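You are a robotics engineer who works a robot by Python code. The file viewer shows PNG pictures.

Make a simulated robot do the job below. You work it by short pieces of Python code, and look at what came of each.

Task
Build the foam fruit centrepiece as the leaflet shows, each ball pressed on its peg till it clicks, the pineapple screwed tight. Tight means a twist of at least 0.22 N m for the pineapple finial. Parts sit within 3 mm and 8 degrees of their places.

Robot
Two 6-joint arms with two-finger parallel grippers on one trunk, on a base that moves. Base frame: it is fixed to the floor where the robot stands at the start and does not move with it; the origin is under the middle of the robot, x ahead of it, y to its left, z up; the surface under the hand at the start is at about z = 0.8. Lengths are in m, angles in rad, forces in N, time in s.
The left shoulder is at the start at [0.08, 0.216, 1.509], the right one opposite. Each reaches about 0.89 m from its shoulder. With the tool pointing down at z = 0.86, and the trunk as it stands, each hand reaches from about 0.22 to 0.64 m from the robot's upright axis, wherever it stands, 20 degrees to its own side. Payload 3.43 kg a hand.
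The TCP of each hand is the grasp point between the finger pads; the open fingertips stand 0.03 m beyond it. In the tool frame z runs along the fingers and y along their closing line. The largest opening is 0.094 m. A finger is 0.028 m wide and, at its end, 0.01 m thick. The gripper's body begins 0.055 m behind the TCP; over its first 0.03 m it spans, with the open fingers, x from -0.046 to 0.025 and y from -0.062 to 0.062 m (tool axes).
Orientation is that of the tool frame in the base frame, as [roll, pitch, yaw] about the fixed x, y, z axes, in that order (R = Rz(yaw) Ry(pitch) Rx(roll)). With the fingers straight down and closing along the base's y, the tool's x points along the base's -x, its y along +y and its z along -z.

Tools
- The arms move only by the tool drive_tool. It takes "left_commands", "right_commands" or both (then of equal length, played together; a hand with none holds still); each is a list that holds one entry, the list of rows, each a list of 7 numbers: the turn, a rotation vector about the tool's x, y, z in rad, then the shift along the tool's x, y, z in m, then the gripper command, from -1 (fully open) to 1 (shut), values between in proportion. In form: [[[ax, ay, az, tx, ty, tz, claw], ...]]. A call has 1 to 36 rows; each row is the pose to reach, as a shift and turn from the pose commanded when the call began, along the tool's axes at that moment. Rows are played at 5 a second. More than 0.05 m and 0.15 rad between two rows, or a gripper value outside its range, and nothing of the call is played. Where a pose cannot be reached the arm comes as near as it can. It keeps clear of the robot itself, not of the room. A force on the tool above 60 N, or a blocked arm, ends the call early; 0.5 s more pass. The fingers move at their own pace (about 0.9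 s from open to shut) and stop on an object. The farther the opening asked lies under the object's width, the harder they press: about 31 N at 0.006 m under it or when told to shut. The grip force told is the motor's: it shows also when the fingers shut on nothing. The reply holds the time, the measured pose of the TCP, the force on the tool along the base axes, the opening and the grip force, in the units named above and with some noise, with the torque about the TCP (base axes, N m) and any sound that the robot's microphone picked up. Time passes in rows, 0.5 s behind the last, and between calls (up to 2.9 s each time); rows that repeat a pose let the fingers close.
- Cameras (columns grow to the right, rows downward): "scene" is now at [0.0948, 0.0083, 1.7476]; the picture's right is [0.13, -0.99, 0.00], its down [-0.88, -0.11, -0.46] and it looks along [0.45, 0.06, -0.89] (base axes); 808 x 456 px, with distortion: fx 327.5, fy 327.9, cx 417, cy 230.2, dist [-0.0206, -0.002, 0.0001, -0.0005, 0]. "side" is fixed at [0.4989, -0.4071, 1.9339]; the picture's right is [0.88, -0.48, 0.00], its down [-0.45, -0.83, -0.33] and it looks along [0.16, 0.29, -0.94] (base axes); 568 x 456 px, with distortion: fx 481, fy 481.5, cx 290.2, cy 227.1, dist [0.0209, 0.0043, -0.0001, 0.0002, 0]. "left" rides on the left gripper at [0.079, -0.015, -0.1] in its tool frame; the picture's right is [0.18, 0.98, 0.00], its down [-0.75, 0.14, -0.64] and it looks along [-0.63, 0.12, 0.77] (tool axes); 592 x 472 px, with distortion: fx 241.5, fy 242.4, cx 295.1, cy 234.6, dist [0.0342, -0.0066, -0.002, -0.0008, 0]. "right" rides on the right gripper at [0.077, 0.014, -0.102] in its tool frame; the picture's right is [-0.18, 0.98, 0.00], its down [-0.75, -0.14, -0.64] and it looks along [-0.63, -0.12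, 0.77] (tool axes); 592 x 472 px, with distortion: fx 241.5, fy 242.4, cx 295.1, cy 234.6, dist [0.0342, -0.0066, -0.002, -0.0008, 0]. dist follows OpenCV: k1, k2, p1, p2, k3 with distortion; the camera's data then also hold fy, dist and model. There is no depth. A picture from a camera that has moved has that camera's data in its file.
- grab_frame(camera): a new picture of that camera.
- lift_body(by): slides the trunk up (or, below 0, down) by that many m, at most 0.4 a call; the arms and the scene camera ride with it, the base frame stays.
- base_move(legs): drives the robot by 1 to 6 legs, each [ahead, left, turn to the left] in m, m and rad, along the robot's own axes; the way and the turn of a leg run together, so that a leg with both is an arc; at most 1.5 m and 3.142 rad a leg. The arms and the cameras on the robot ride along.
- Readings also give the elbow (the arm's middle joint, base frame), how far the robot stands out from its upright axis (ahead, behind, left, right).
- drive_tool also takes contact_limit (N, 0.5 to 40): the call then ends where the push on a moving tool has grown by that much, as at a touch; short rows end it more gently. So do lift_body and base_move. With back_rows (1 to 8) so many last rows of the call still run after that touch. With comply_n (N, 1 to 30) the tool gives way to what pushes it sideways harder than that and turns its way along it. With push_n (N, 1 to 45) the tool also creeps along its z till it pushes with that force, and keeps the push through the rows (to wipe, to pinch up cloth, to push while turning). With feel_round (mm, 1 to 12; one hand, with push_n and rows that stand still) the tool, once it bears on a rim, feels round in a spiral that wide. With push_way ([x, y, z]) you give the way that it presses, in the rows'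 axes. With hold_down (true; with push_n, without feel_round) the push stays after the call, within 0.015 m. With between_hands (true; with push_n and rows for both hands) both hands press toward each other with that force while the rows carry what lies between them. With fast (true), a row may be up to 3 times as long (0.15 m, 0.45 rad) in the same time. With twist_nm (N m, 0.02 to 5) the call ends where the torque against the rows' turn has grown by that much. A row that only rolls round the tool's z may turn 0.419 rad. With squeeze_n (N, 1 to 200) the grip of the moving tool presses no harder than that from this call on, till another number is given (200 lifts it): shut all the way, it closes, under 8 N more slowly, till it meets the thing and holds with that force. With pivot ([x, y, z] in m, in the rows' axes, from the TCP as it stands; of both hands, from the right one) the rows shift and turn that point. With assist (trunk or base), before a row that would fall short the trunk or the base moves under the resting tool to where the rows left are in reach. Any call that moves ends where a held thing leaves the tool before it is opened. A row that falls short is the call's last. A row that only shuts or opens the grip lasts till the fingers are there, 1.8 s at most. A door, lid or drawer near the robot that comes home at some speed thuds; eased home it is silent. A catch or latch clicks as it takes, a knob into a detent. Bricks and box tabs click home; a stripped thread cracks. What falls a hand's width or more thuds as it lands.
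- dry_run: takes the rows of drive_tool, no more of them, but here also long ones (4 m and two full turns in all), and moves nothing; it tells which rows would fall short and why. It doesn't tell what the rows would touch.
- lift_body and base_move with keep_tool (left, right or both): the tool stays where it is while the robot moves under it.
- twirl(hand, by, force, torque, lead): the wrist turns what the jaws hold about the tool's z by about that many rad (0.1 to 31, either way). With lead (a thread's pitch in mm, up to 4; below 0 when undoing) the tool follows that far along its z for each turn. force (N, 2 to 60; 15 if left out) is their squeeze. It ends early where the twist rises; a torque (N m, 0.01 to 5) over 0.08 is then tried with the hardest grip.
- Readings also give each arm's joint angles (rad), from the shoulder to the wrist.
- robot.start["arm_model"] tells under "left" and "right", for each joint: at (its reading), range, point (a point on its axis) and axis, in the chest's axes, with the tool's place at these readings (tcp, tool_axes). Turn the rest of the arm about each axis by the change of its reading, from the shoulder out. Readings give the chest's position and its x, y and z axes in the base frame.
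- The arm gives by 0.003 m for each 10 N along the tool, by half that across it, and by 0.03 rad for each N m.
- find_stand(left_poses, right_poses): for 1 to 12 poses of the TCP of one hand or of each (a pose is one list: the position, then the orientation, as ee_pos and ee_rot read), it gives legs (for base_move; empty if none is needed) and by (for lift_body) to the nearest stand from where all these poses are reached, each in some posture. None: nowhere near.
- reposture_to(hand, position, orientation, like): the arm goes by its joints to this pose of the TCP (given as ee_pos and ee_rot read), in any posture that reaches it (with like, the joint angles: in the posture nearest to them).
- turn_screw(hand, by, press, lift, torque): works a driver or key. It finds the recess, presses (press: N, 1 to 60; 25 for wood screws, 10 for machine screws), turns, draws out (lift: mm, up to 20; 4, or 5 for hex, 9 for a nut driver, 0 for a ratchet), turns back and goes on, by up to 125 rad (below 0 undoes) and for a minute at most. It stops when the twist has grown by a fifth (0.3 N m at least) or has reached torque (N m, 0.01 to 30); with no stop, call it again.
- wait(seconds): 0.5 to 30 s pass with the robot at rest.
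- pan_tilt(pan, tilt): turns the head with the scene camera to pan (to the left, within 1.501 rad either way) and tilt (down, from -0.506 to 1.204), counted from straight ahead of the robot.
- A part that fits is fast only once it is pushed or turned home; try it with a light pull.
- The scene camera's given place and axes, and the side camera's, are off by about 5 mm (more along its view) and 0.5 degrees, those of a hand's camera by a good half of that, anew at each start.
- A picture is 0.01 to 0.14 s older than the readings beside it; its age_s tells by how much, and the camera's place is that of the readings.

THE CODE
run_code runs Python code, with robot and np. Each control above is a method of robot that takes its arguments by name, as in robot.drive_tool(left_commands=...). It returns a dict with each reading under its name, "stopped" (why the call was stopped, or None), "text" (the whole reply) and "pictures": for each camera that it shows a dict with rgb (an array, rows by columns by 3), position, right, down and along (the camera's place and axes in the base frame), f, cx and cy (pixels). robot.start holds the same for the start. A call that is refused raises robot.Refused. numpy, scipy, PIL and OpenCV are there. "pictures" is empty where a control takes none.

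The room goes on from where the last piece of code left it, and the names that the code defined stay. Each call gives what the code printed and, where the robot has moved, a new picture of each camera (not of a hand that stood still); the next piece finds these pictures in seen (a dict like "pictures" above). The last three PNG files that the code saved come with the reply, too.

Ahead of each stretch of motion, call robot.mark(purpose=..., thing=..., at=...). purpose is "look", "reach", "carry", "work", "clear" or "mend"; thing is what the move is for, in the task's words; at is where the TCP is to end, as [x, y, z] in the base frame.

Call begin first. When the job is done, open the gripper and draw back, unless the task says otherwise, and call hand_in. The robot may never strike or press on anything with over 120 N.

Request:
begin()

```text
The code runs in /workdir/runs/start0.
clock: 0.0
left_ee_pos: [0.5487, 0.2562, 1.08]
left_ee_rot: [-3.141, 0.0, 3.141]
left_force: [-0.3, 0.1, 0.2]
left_torque: [0.0, 0.0, -0.02]
left_opening: 0.0939
left_grip_force: 0.0
left_joint angles: [0.089, 0.372, 0.0, 1.635, 0.0, -2.009, -0.089]
left_elbow: [0.25, 0.2288, 1.1839]
right_ee_pos: [0.6115, -0.2478, 1.1056]
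right_ee_rot: [3.14, -0.001, 3.141]
right_force: [0.5, 0.7, 1.1]
right_torque: [0.01, 0.03, 0.0]
right_opening: 0.094
right_grip_force: 0.1
right_joint angles: [0.063, 0.564, 0.0, 1.407, 0.0, -1.97, -0.063]
right_elbow: [0.3044, -0.2314, 1.2221]
trunk travel left (down, up): [-0.84, 0.0]
robot x, y, heading: [-0.001, 0.0006, 0.002]
stands out: [0.657, 0.332, 0.319, 0.311]
chest position: [0.0006, -0.0003, 1.5084]
chest axes: [[1.0, 0.0, -0.0003], [0.0, 1.0, 0.0], [0.0003, 0.0, 1.0]]
head pan, tilt: [0.129, 1.098]
at 0 s; pictures: scene, right, left, side
```

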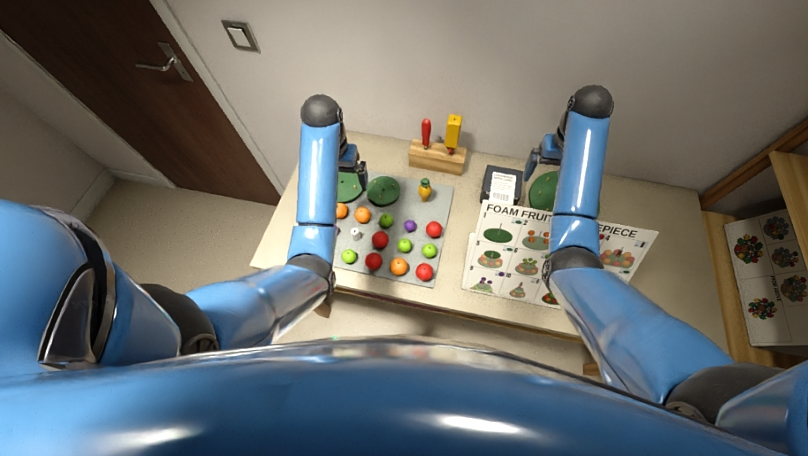

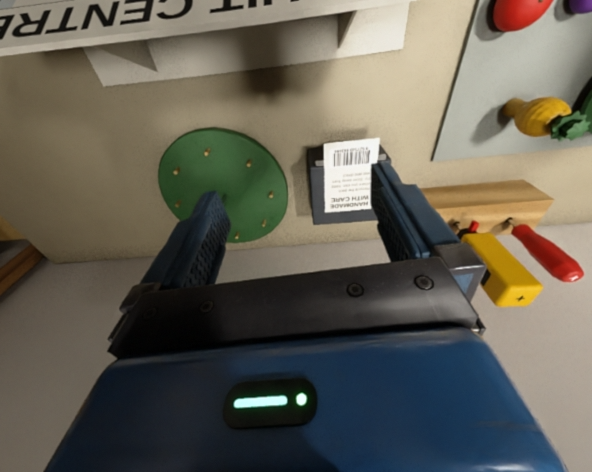

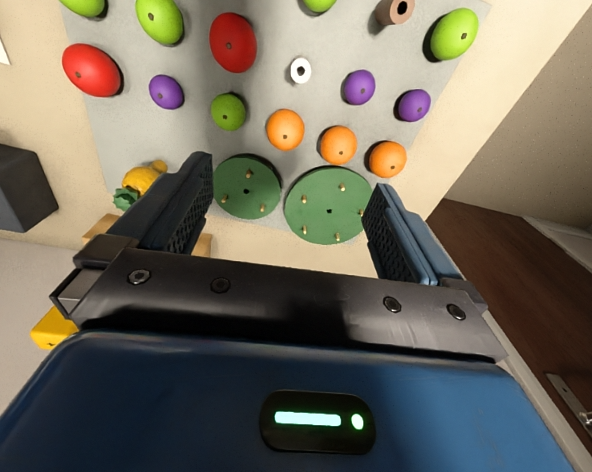

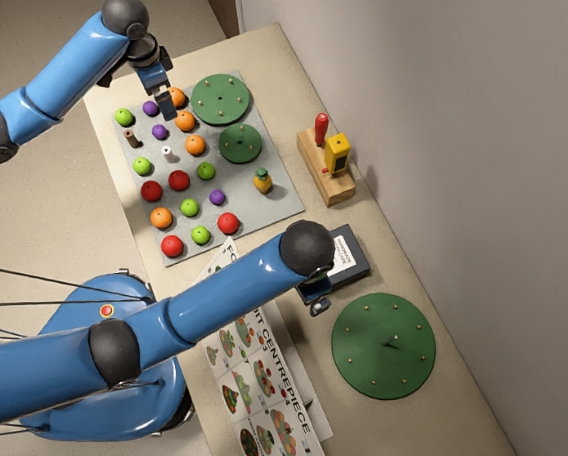

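```python
from PIL import Image
import cv2, json
print(robot.start.keys())
P=robot.start['pictures']
for k,v in P.items():
    print(k,{a:b for a,b in v.items() if a!='rgb'})
    Image.fromarray(v['rgb']).save(f'/workdir/runs/start0/s_{k}.png')
def crop(img,box,s,name):
    im=Image.fromarray(img).crop(box); im=im.resize((int(im.width*s),int(im.height*s)),Image.LANCZOS); im.save(name)
crop(P['scene']['rgb'],(440,150,700,340),5,'a.png')
crop(P['side']['rgb'],(180,230,460,456),5,'b.png')
crop(P['side']['rgb'],(80,50,380,290),5,'c.png')
print(robot.start['arm_model'])
```

```text
dict_keys(['stopped', 'text', 'clock', 'left_ee_pos', 'left_ee_rot', 'left_force', 'left_torque', 'left_opening', 'left_grip_force', 'left_joint angles', 'left_elbow', 'right_ee_pos', 'right_ee_rot', 'right_force', 'right_torque', 'right_opening', 'right_grip_force', 'right_joint angles', 'right_elbow', 'trunk travel left (down, up)', 'robot x, y, heading', 'stands out', 'chest position', 'chest axes', 'head pan, tilt', 'pictures', 'arm_model'])
scene {'position': array([0.0948, 0.0083, 1.7476]), 'right': array([ 0.1284, -0.9917,  0.    ]), 'down': array([-0.8829, -0.1143, -0.4555]), 'along': array([ 0.4517,  0.0585, -0.8902]), 'f': 327.5, 'cx': 417.0, 'cy': 230.2, 'fy': 327.9, 'dist': array([-0.0206, -0.002 ,  0.0001, -0.0005,  0.    ]), 'model': 'radial', 'age_s': 0.022}
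right {'position': array([ 0.5334, -0.235 ,  1.2083]), 'right': array([ 1.835e-01,  9.830e-01, -7.000e-04]), 'down': array([ 0.7536, -0.1402,  0.6423]), 'along': array([ 0.6313, -0.1183, -0.7665]), 'f': 241.5, 'cx': 295.1, 'cy': 234.6, 'fy': 242.4, 'dist': array([ 0.0342, -0.0066, -0.002 , -0.0008,  0.    ]), 'model': 'radial', 'age_s': 0.043}
left {'position': array([0.4709, 0.2431, 1.1809]), 'right': array([-1.830e-01,  9.831e-01,  4.000e-04]), 'down': array([0.7541, 0.1401, 0.6417]), 'along': array([ 0.6308,  0.1178, -0.7669]), 'f': 241.5, 'cx': 295.1, 'cy': 234.6, 'fy': 242.4, 'dist': array([ 0.0342, -0.0066, -0.002 , -0.0008,  0.    ]), 'model': 'radial', 'age_s': 0.041}
side {'position': array([ 0.4989, -0.4071,  1.9339]), 'right': array([ 0.8763, -0.4818,  0.    ]), 'down': array([-0.4547, -0.8268, -0.3311]), 'along': array([ 0.1595,  0.2901, -0.9436]), 'f': 481.0, 'cx': 290.2, 'cy': 227.1, 'fy': 481.5, 'dist': array([ 0.0209,  0.0043, -0.0001,  0.0002,  0.    ]), 'model': 'radial', 'age_s': 0.023}
{'left': {'at': [0.08901, 0.37263, 0.0, 1.63572, 0.0, -2.00835, -0.08884], 'range': [[-1.8675, 1.8675], [-1.15192, 2.16421], [0.0, 0.0], [0.03491, 2.56563], [-2.86234, 2.86234], [-2.00713, 2.00713], [-3.00197, 3.00197]], 'point': [[0.0795, 0.2156, 0.1021], [0.0796, 0.2156, 0.0002], [0.119, 0.2191, -0.101], [0.2454, 0.2304, -0.3238], [0.3527, 0.24, -0.3143], [0.5475, 0.2574, -0.2227], [0.5475, 0.2574, -0.2927]], 'axis': [[-0.0003, 0.0, 1.0], [0.0888, -0.996, 0.0], [0.0, 0.0, 0.0], [0.0888, -0.996, 0.0], [-0.9021, -0.0805, -0.4239], [0.0889, -0.996, 0.0], [-0.0002, 0.0, 1.0]], 'slides': [False, False, False, False, False, False, False], 'tcp': [0.5476, 0.2574, -0.4277], 'tool_axes': [[-1.0, -0.0001, -0.0002], [-0.0001, 1.0, 0.0], [0.0002, 0.0, -1.0]]}, 'right': {'at': [0.06301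, 0.56392, 0.0, 1.40708, 0.0, -1.971, -0.06301], 'range': [[-1.8675, 1.8675], [-1.15192, 2.16421], [0.0, 0.0], [0.03491, 2.56563], [-2.86234, 2.86234], [-2.00713, 2.00713], [-3.00197, 3.00197]], 'point': [[0.0795, -0.2156, 0.1021], [0.0796, -0.2156, 0.0002], [0.1376, -0.2193, -0.0916], [0.3042, -0.2298, -0.2863], [0.412, -0.2366, -0.2807], [0.6105, -0.2491, -0.1965], [0.6105, -0.2491, -0.2665]], 'axis': [[0.0003, 0.0, -1.0], [-0.063, -0.998, 0.0], [0.0, 0.0, 0.0], [-0.063, -0.998, 0.0], [0.919, -0.058, 0.3899], [-0.063, -0.998, 0.0001], [0.0004, -0.0001, -1.0]], 'slides': [False, False, False, False, False, False, False], 'tcp': [0.6105, -0.2491, -0.4015], 'tool_axes': [[-1.0, 0.0001, -0.0004], [0.0001, 1.0, -0.0001], [0.0004, -0.0001, -1.0]]}}
at 0 s; pictures: a.png, b.png, c.png
```

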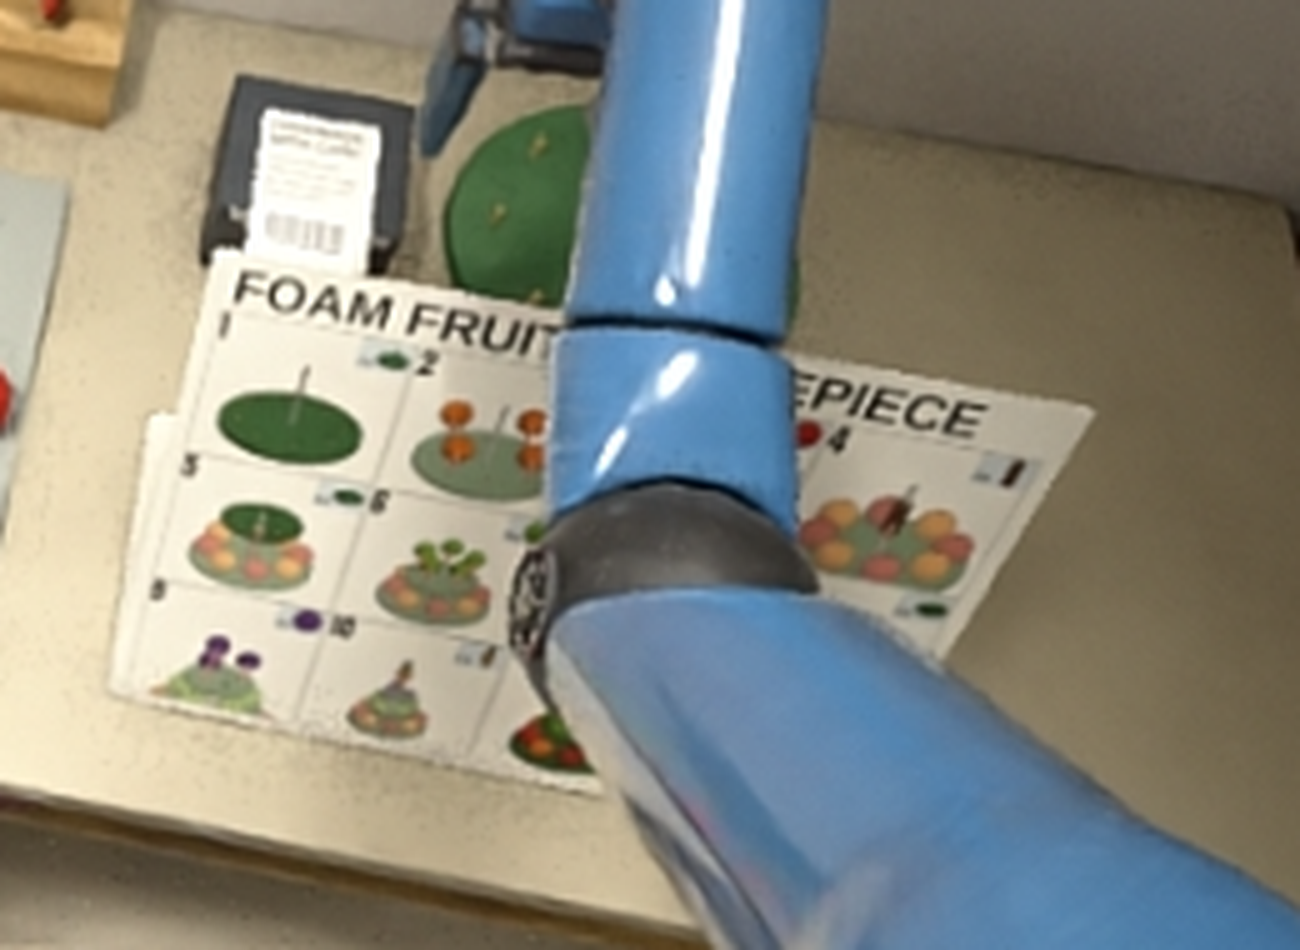

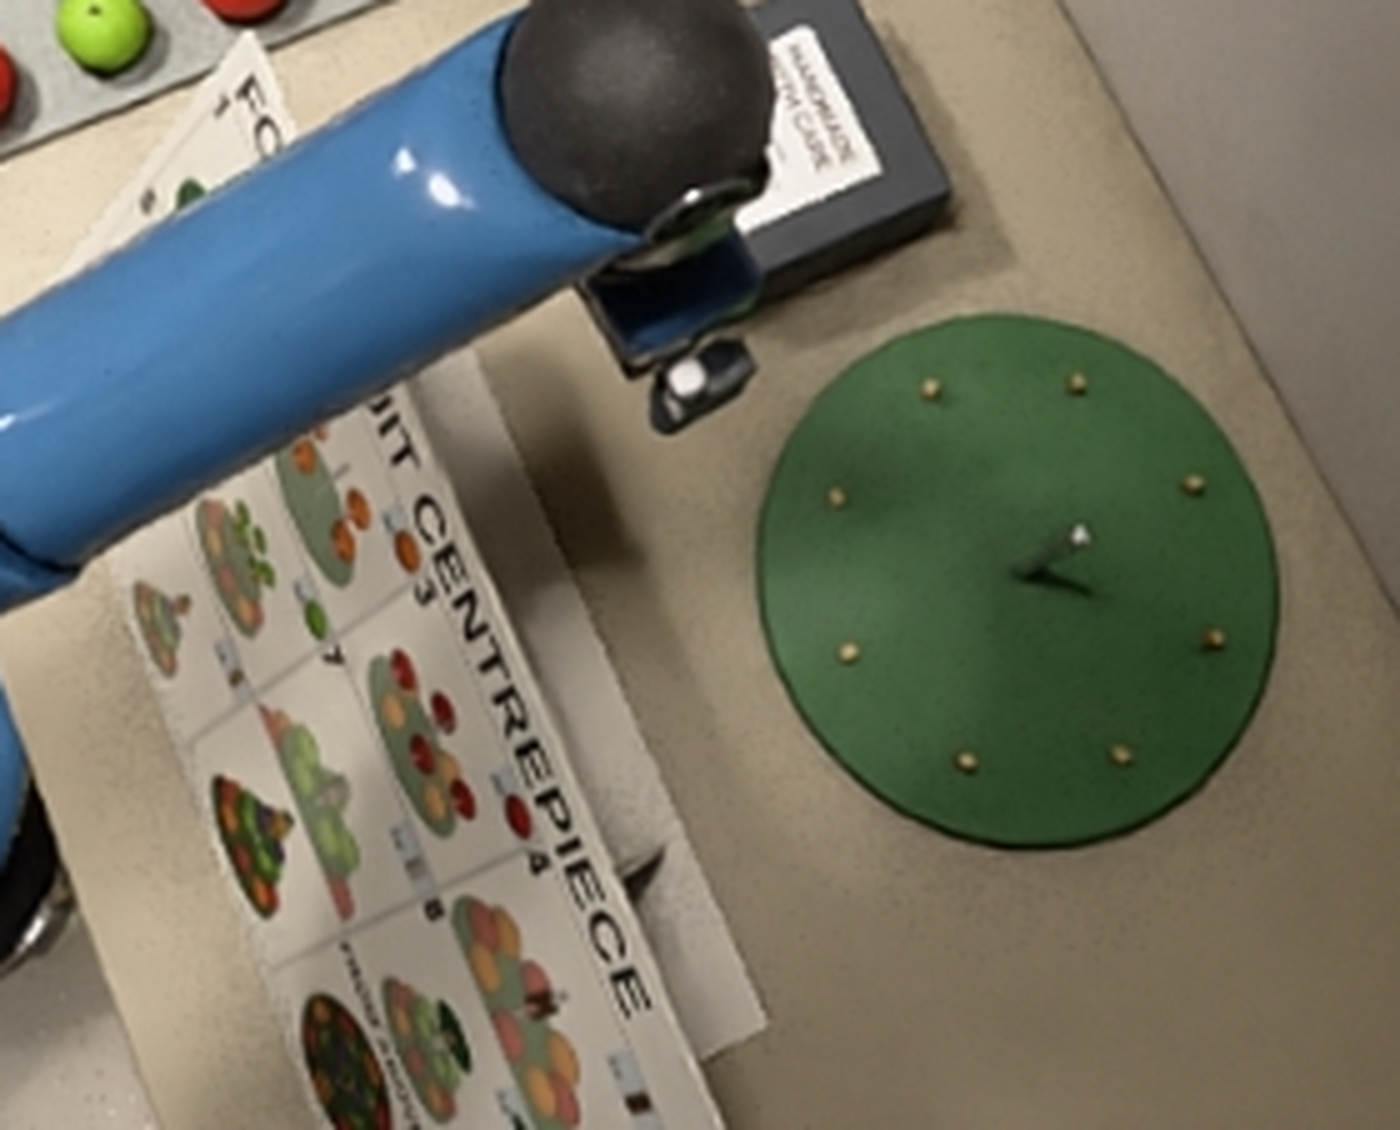

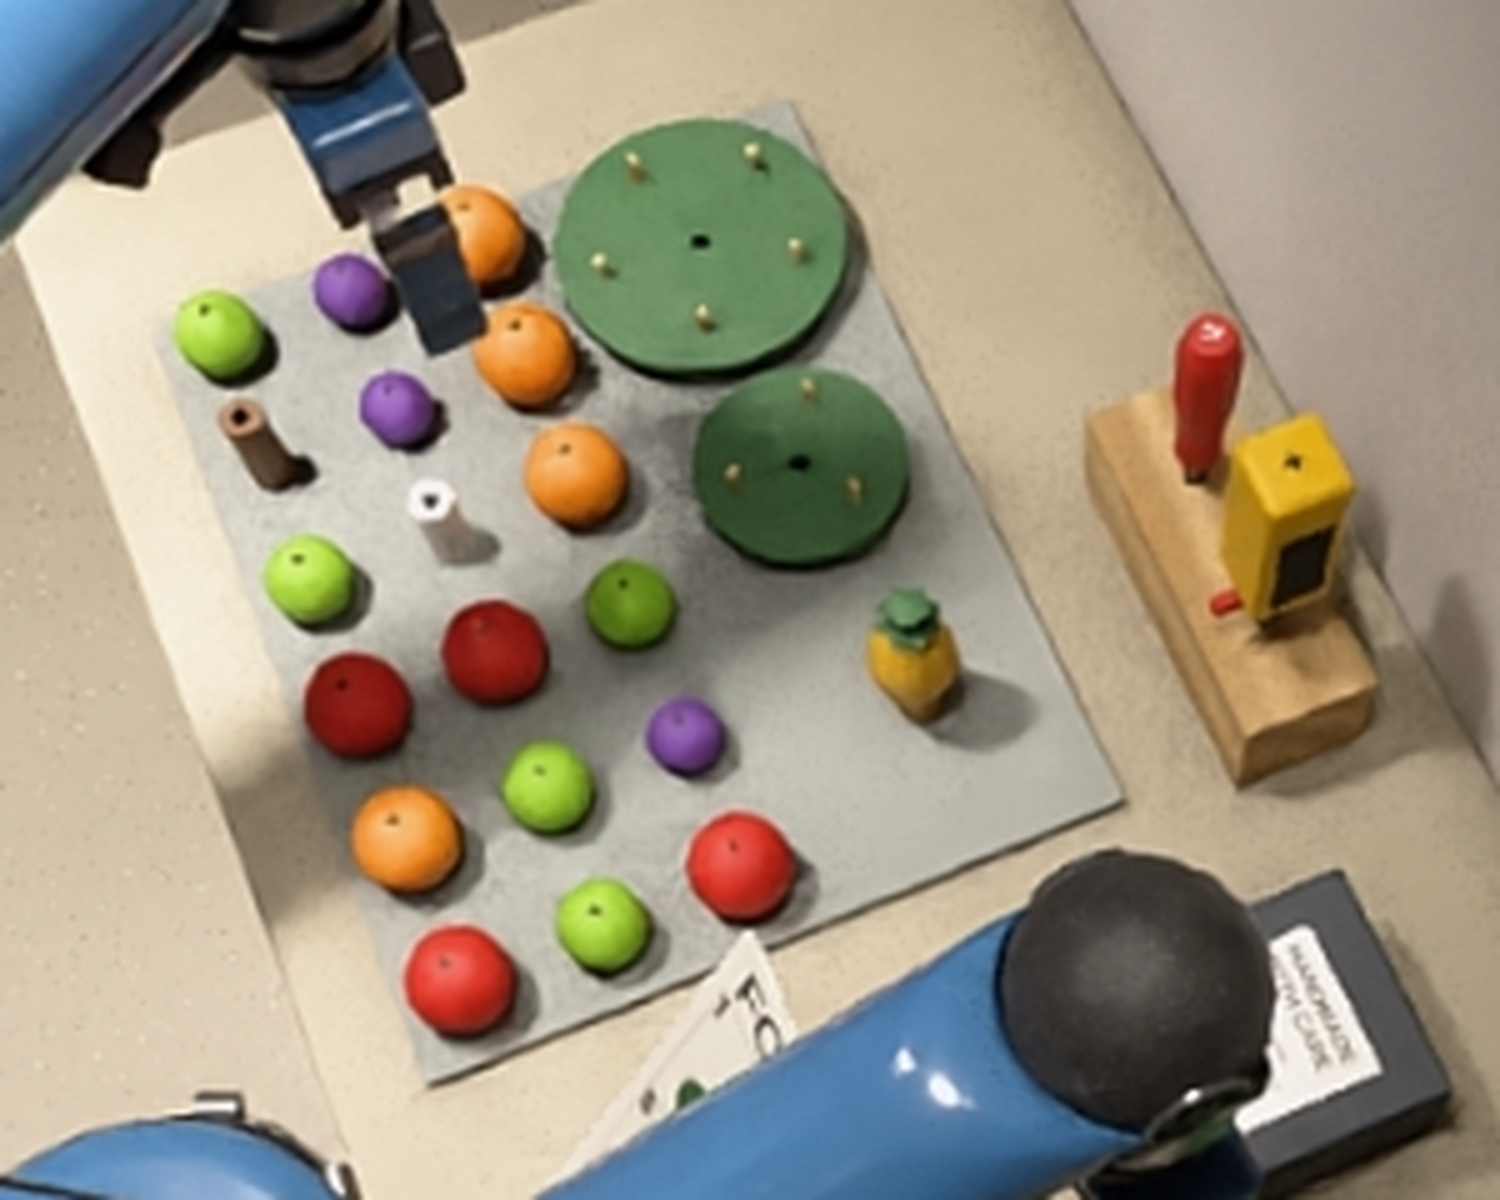

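```python
from scipy.spatial.transform import Rotation as Rot
from scipy.optimize import least_squares
def K_of(c): return np.array([[c['f'],0,c['cx']],[0,c.get('fy',c['f']),c['cy']],[0,0,1.]])
def Rc(c): return np.array([c['right'],c['down'],c['along']]).T
def ray(c,u,v):
    p=cv2.undistortPoints(np.array([[[u,v]]],float),K_of(c),np.array(c['dist'],float))[0,0]
    d=Rc(c)@np.array([p[0],p[1],1.]); return np.array(c['position']),d/np.linalg.norm(d)
def onz(c,u,v,z):
    o,d=ray(c,u,v); return o+d*(z-o[2])/d[2]
def proj(c,X):
    X=np.atleast_2d(np.array(X,float)); Y=(X-np.array(c['position']))@Rc(c)
    p,_=cv2.projectPoints(Y,np.zeros(3),np.zeros(3),K_of(c),np.array(c['dist'],float)); return p[:,0,:]
def tri(obs):
    A=np.zeros((3,3));b=np.zeros(3)
    for c,u,v in obs:
        o,d=ray(c,u,v); M=np.eye(3)-np.outer(d,d);A+=M;b+=M@o
    X=np.linalg.solve(A,b)
    return X,[np.round(proj(c,X)[0]-[u,v],1) for c,u,v in obs]
np.set_printoptions(precision=4,suppress=True,linewidth=160)
S,D,L,R=P['scene'],P['side'],P['left'],P['right']
def c2(x,y): return 80+x/5-.5,50+y/5-.5
def b2(x,y): return 180+x/5-.5,230+y/5-.5
def a2(x,y): return 440+x/5-.5,150+y/5-.5
print('mid disc hole',tri([(D,*c2(700,241)),(L,329.5,211)]))
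print('top disc hole',tri([(D,*c2(800,462)),(L,246,190.5),(S,383.5,190)]))
print('white top',tri([(D,*c2(431,499)),(L,301,70.5)]))
print('brown top',tri([(D,*c2(241,416)),(L,402,9)]))
print('mat corner',tri([(D,*c2(1125,800)),(S,454,186),(R,432,160)]))
print('mat corner',tri([(D,*c2(430,1085)),(S,433,288)]))
print('leaflet TL',tri([(D,*c2(750,930)),(S,*a2(215,250))]))
print('base peg',tri([(D,*b2(932,388)),(R,268,195),(S,*a2(499,210))]))
print('base centre',onz(D,*b2(1020,575),.81))
for n,(x,y) in dict(TR=(1097,408),TL=(215,250),BL=(132,695)).items(): print(n,[onz(S,*a2(x,y),z) for z in (.8,.9,1.0)])
crop(R['rgb'],(140,100,320,260),6,'a.png')
crop(L['rgb'],(40,0,500,260),3,'b.png')
crop(S['rgb'],(300,100,500,300),6,'c.png')
```

```text
mid disc hole (array([0.6968, 0.3468, 0.828 ]), [array([ 0. , -0.1]), array([-0.1, -0.1])])
top disc hole (array([0.6841, 0.1988, 0.8358]), [array([ 0.4, -0.8]), array([-1.8,  2.8]), array([-0.6,  2.1])])
white top (array([0.5058, 0.2565, 0.8554]), [array([-0.3,  0.2]), array([-0.,  1.])])
brown top (array([0.4413, 0.341 , 0.8632]), [array([-0.2,  0.1]), array([-0.3,  0.8])])
mat corner (array([ 0.744 , -0.0382,  0.8167]), [array([ 0.6, -1.1]), array([0.8, 2.1]), array([1.7, 2.3])])
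mat corner (array([ 0.3813, -0.0045,  0.818 ]), [array([ 0.4, -1.7]), array([0.9, 1.1])])
leaflet TL (array([ 0.5387, -0.0978,  1.071 ]), [array([ 0.4, -2.1]), array([1.1, 1.3])])
base peg (array([ 0.7432, -0.3201,  0.8415]), [array([ 0. , -1.3]), array([1.5, 2. ]), array([1.2, 1.7])])
base centre [ 0.7386 -0.4119  0.81  ]
TR [array([ 0.6746, -0.719 ,  0.8   ]), array([ 0.6134, -0.6422,  0.9   ]), array([ 0.5522, -0.5655,  1.    ])]
TL [array([ 0.7211, -0.1364,  0.8   ]), array([ 0.6551, -0.1211,  0.9   ]), array([ 0.589 , -0.1058,  1.    ])]
BL [array([ 0.4009, -0.0991,  0.8   ]), array([ 0.3686, -0.0878,  0.9   ]), array([ 0.3363, -0.0765,  1.    ])]
at 0 s; pictures: a.png, b.png, c.png
```

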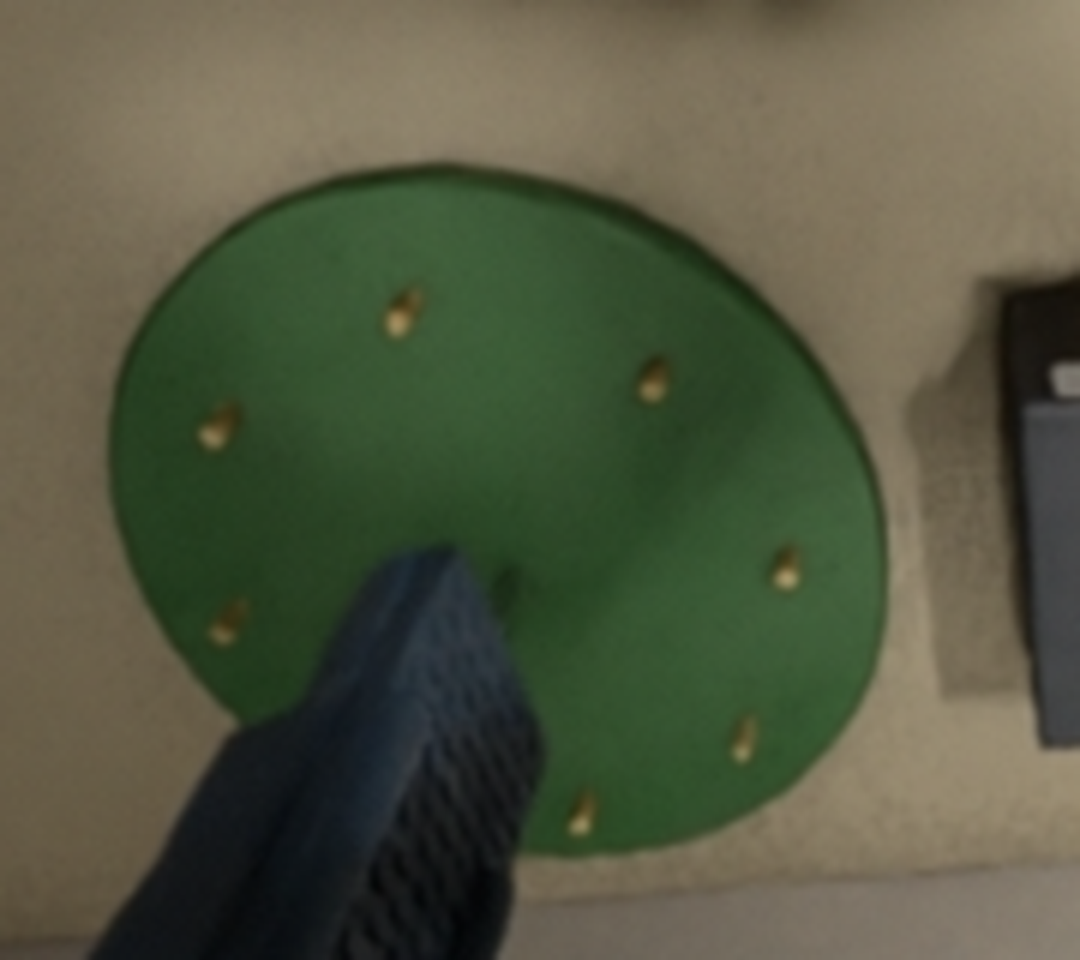

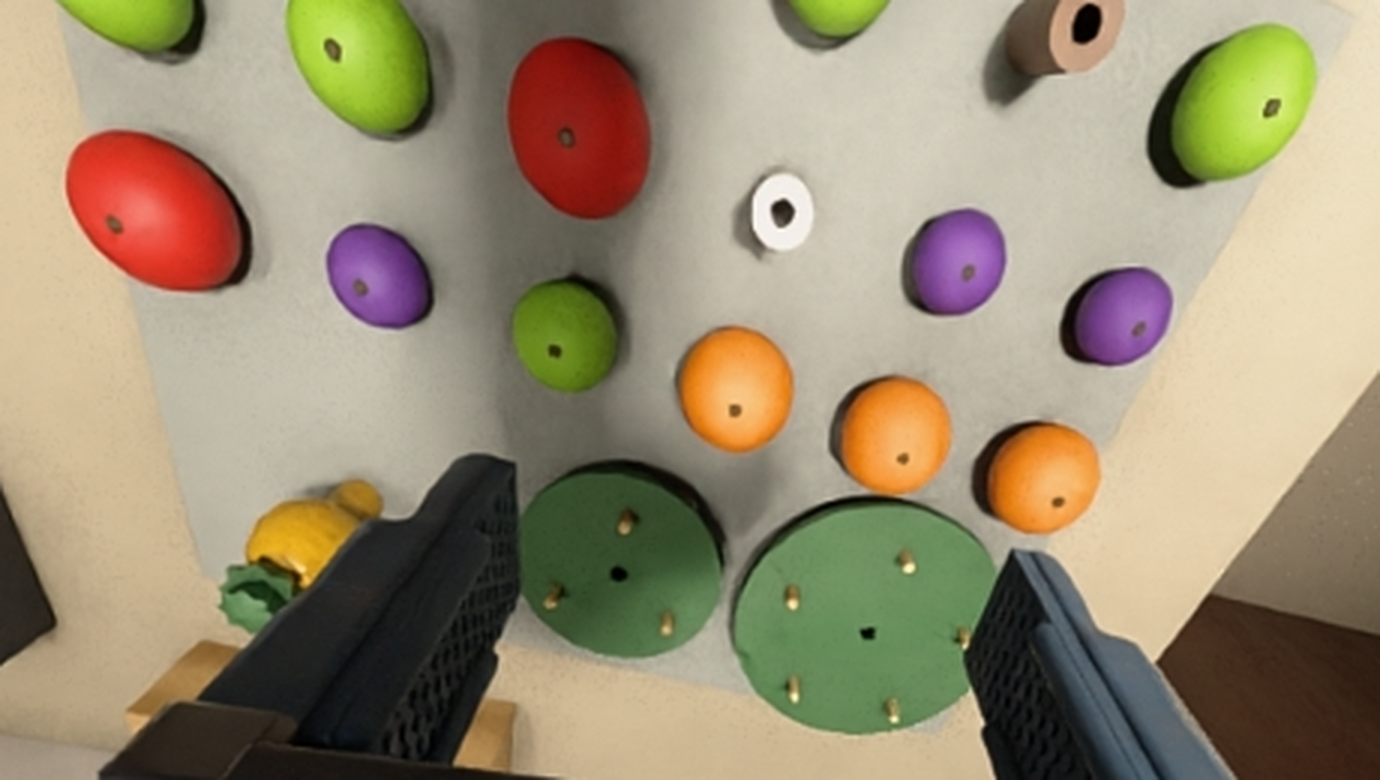

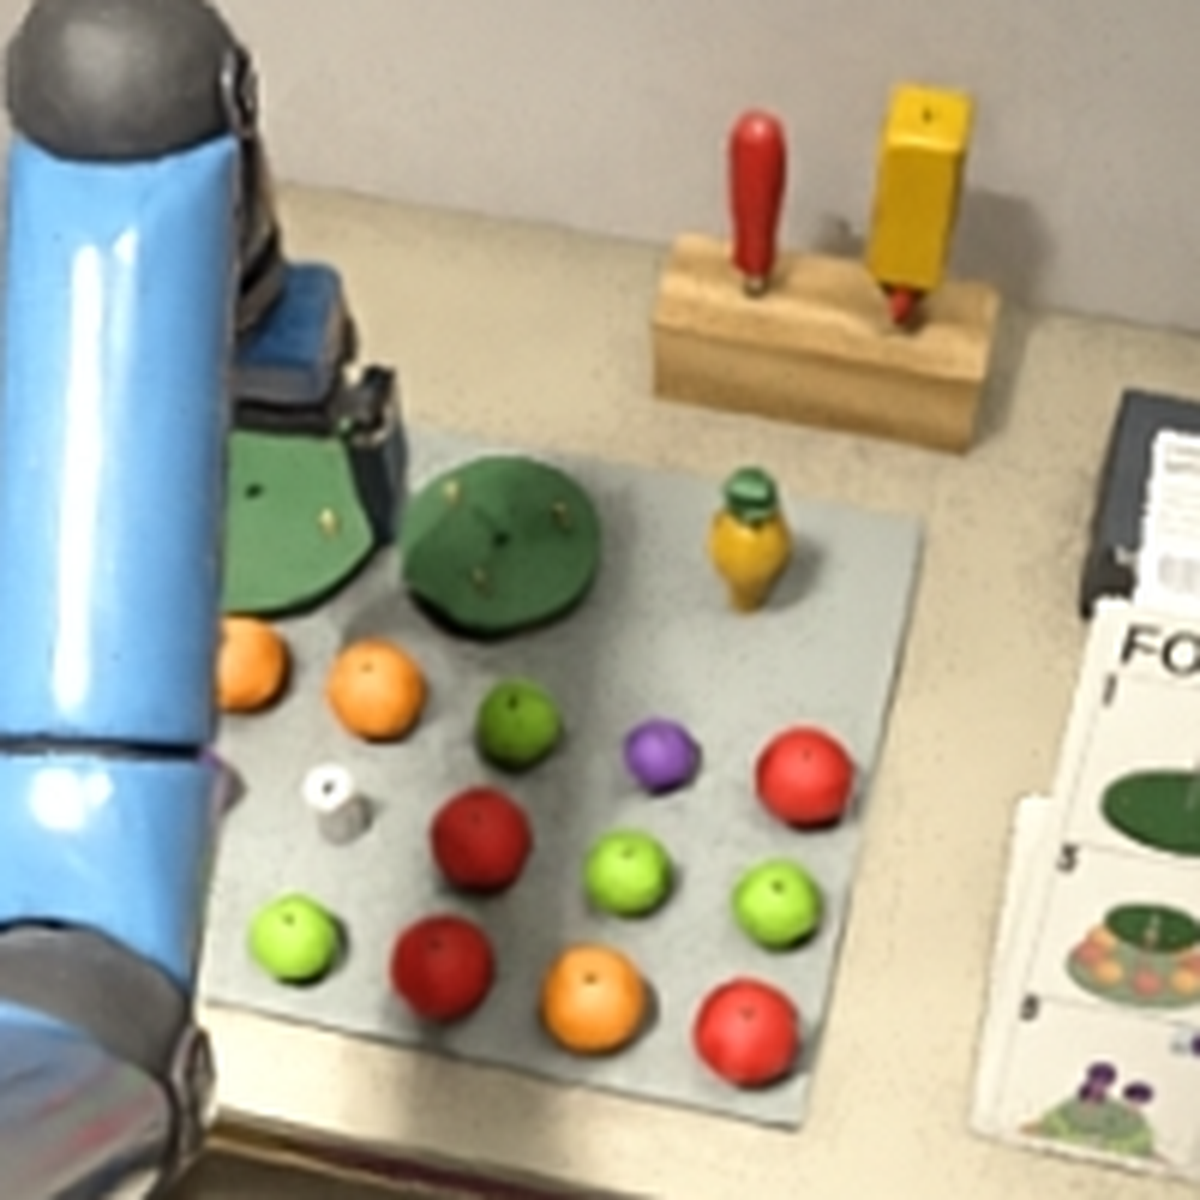

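```python
zt=.812
for n,(u,v) in dict(tFL=(250,265),tF2=(440,307),tF3=(580,336),tBL=(345,130),tBR=(699,190),tR=(730,355)).items(): print(n,onz(S,u,v,zt))
for n,(u,v) in dict(tFL=(83,93),tBL=(276,22),tF=(150,284),tF2=(212,455),tB=(510,452),standBR=b2(765,1022),standB=b2(475,350),prn1=b2(950,205)).items(): print('D',n,onz(D,u,v,zt))
for n,(u,v) in dict(front1=(190,390),front2=(157,300),side1=(110,275),side2=(90,440),wheel=(180,420),wheel2=(125,270)).items(): print('base',n,[onz(D,u,v,z) for z in (.1,.3)])
for n,(u,v) in dict(legL=(322,312),legR=(590,372)).items(): print(n,[onz(S,u,v,z) for z in (0,.3,.6)])
print('leaf top R cam',[onz(R,u,v,1.065) for u,v in ((0,55),(200,28),(400,2))])
print('stand',[onz(R,u,v,zt) for u,v in ((101,87),(402,47),(341,42),(155,68))])
crop(S['rgb'],(230,230,808,420),2.5,'a.png')
crop(D['rgb'],(0,230,260,456),4,'b.png')
down=[np.pi,0,np.pi]
for pts in ([[.83,-.41,.87]],[[.83,-.41,.87],[.64,-.41,.87],[.735,-.505,.87]],[[.83,-.41,.87],[.735,-.505,.87],[.42,.1,.85],[.6,.39,.85]]):
    try:
        r=robot.find_stand(right_poses=[p+down for p in pts]); print(r['text'])
    except Exception as e: print(e)
```

```text
tFL [0.3855 0.561  0.812 ]
tF2 [ 0.3329 -0.0274  0.812 ]
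tF3 [ 0.3011 -0.421   0.812 ]
tBL [0.9598 0.3973 0.812 ]
tBR [ 0.8524 -0.8871  0.812 ]
tR [ 0.2987 -0.8327  0.812 ]
D tFL [0.3804 0.5483 0.812 ]
D tBL [0.9551 0.5079 0.812 ]
D tF [ 0.3287 -0.0272  0.812 ]
D tF2 [ 0.2985 -0.4288  0.812 ]
D tB [ 0.8525 -0.7247  0.812 ]
D standBR [ 0.542  -0.5164  0.812 ]
D standB [ 0.5696 -0.2021  0.812 ]
D prn1 [ 0.8019 -0.25    0.812 ]
base front1 [array([ 0.1933, -0.2136,  0.1   ]), array([ 0.2267, -0.2347,  0.3   ])]
base front2 [array([0.2194, 0.1435, 0.1   ]), array([0.2499, 0.0835, 0.3   ])]
base side1 [array([0.099 , 0.3217, 0.1   ]), array([0.1426, 0.2422, 0.3   ])]
base side2 [array([-0.178 , -0.1943,  0.1   ]), array([-0.1042, -0.2175,  0.3   ])]
base wheel [array([ 0.1208, -0.2874,  0.1   ]), array([ 0.162 , -0.3004,  0.3   ])]
base wheel2 [array([0.1575, 0.3123, 0.1   ]), array([0.1947, 0.2338, 0.3   ])]
legL [array([0.4316, 0.5623, 0.    ]), array([0.3738, 0.4672, 0.3   ]), array([0.316 , 0.3721, 0.6   ])]
legR [array([ 0.3104, -0.8279,  0.    ]), array([ 0.2734, -0.6844,  0.3   ]), array([ 0.2364, -0.5408,  0.6   ])]
leaf top R cam [array([ 0.52  , -0.3722,  1.065 ]), array([ 0.5265, -0.2768,  1.065 ]), array([ 0.5344, -0.1902,  1.065 ])]
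stand [array([ 0.5487, -0.5127,  0.812 ]), array([ 0.5785, -0.1043,  0.812 ]), array([ 0.5586, -0.1805,  0.812 ]), array([ 0.5413, -0.4272,  0.812 ])]
legs: [[0.15, -0.225, 0.0], [0.0, 0.0, 0.524]]
by: -0.2
legs: [[0.15, -0.225, 0.0], [0.0, 0.0, 0.524]]
by: -0.1
legs: [[0.15, 0.075, 0.0], [0.0, 0.0, 0.524]]
by: -0.2
at 0 s; pictures: scene, side, a.png, b.png
```

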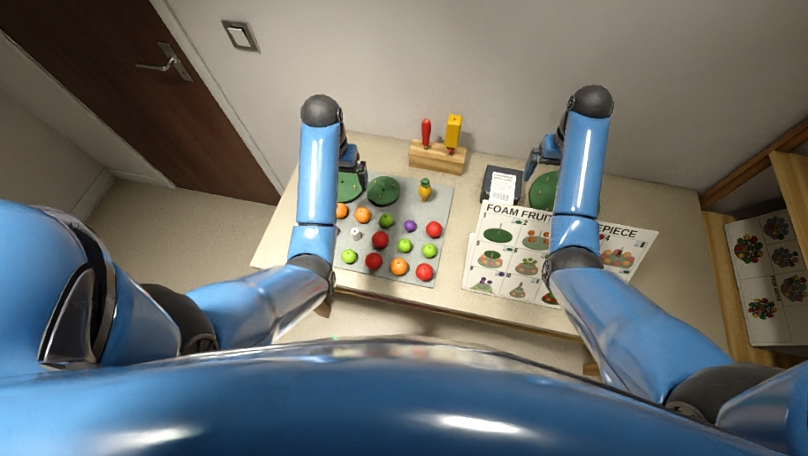

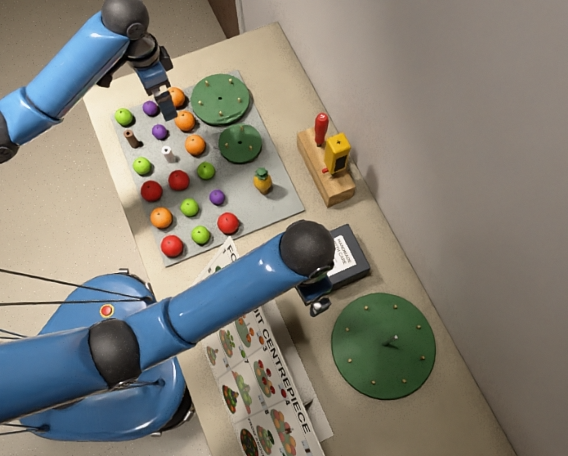

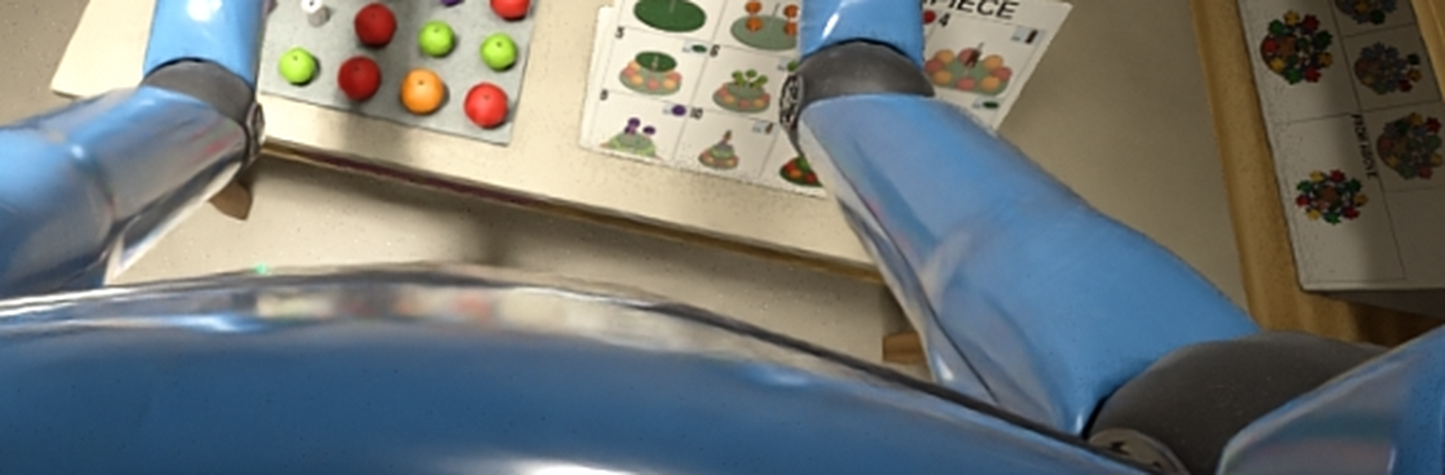

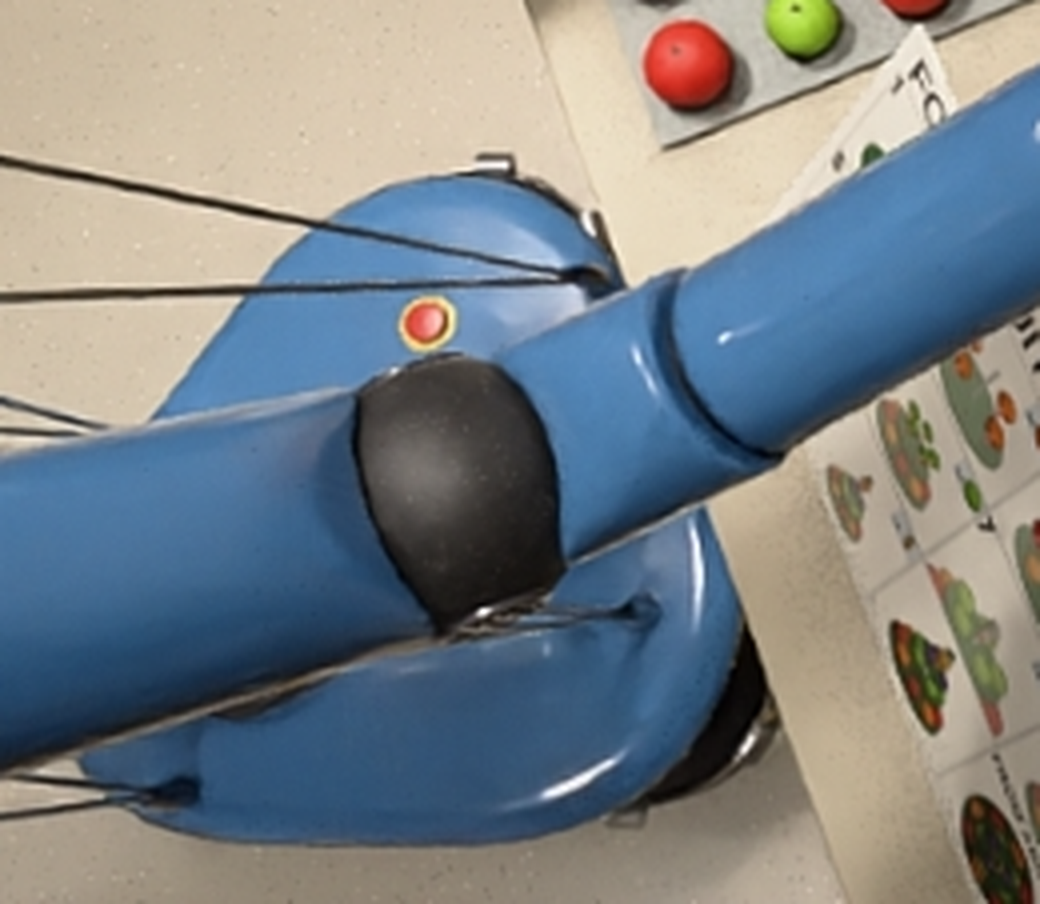

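```python
import pickle
def grab(cam,n=4):
    fs=[robot.grab_frame(camera=cam) for _ in range(n)]
    cs=[f['pictures'][cam] for f in fs]
    c=dict(cs[-1]); c['rgb']=np.clip(np.mean([x['rgb'].astype(float) for x in cs],0)+.5,0,255).astype(np.uint8)
    for k in ('position','right','down','along'): c[k]=np.mean([x[k] for x in cs],0)
    U,_,Vt=np.linalg.svd(Rc(c)); M=U@Vt; c['right'],c['down'],c['along']=M.T
    c['sd']=np.std([x['position'] for x in cs],0); c['last']=fs[-1]
    return c
V0={k:grab(k,6) for k in ('right','left','side','scene')}
for k,c in V0.items(): print(k,c['position'],c['sd'],c['along'])
print(V0['right']['last']['text'], V0['right']['last'].keys())
crop(V0['right']['rgb'],(140,100,320,260),6,'a.png')
crop(V0['side']['rgb'],(320,280,450,410),8,'b.png')
crop(V0['left']['rgb'],(200,140,390,255),7,'c.png')
```

```text
right [ 0.5334 -0.235   1.2083] [0. 0. 0.] [ 0.6313 -0.1183 -0.7665]
left [0.4709 0.2431 1.1809] [0. 0. 0.] [ 0.6308  0.1178 -0.767 ]
side [ 0.4989 -0.4071  1.9339] [0. 0. 0.] [ 0.1595  0.2901 -0.9436]
scene [0.0948 0.0083 1.7476] [0. 0. 0.] [ 0.4517  0.0585 -0.8902]
taken dict_keys(['stopped', 'text', 'taken', 'pictures'])
at 0 s; pictures: a.png, b.png, c.png
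```

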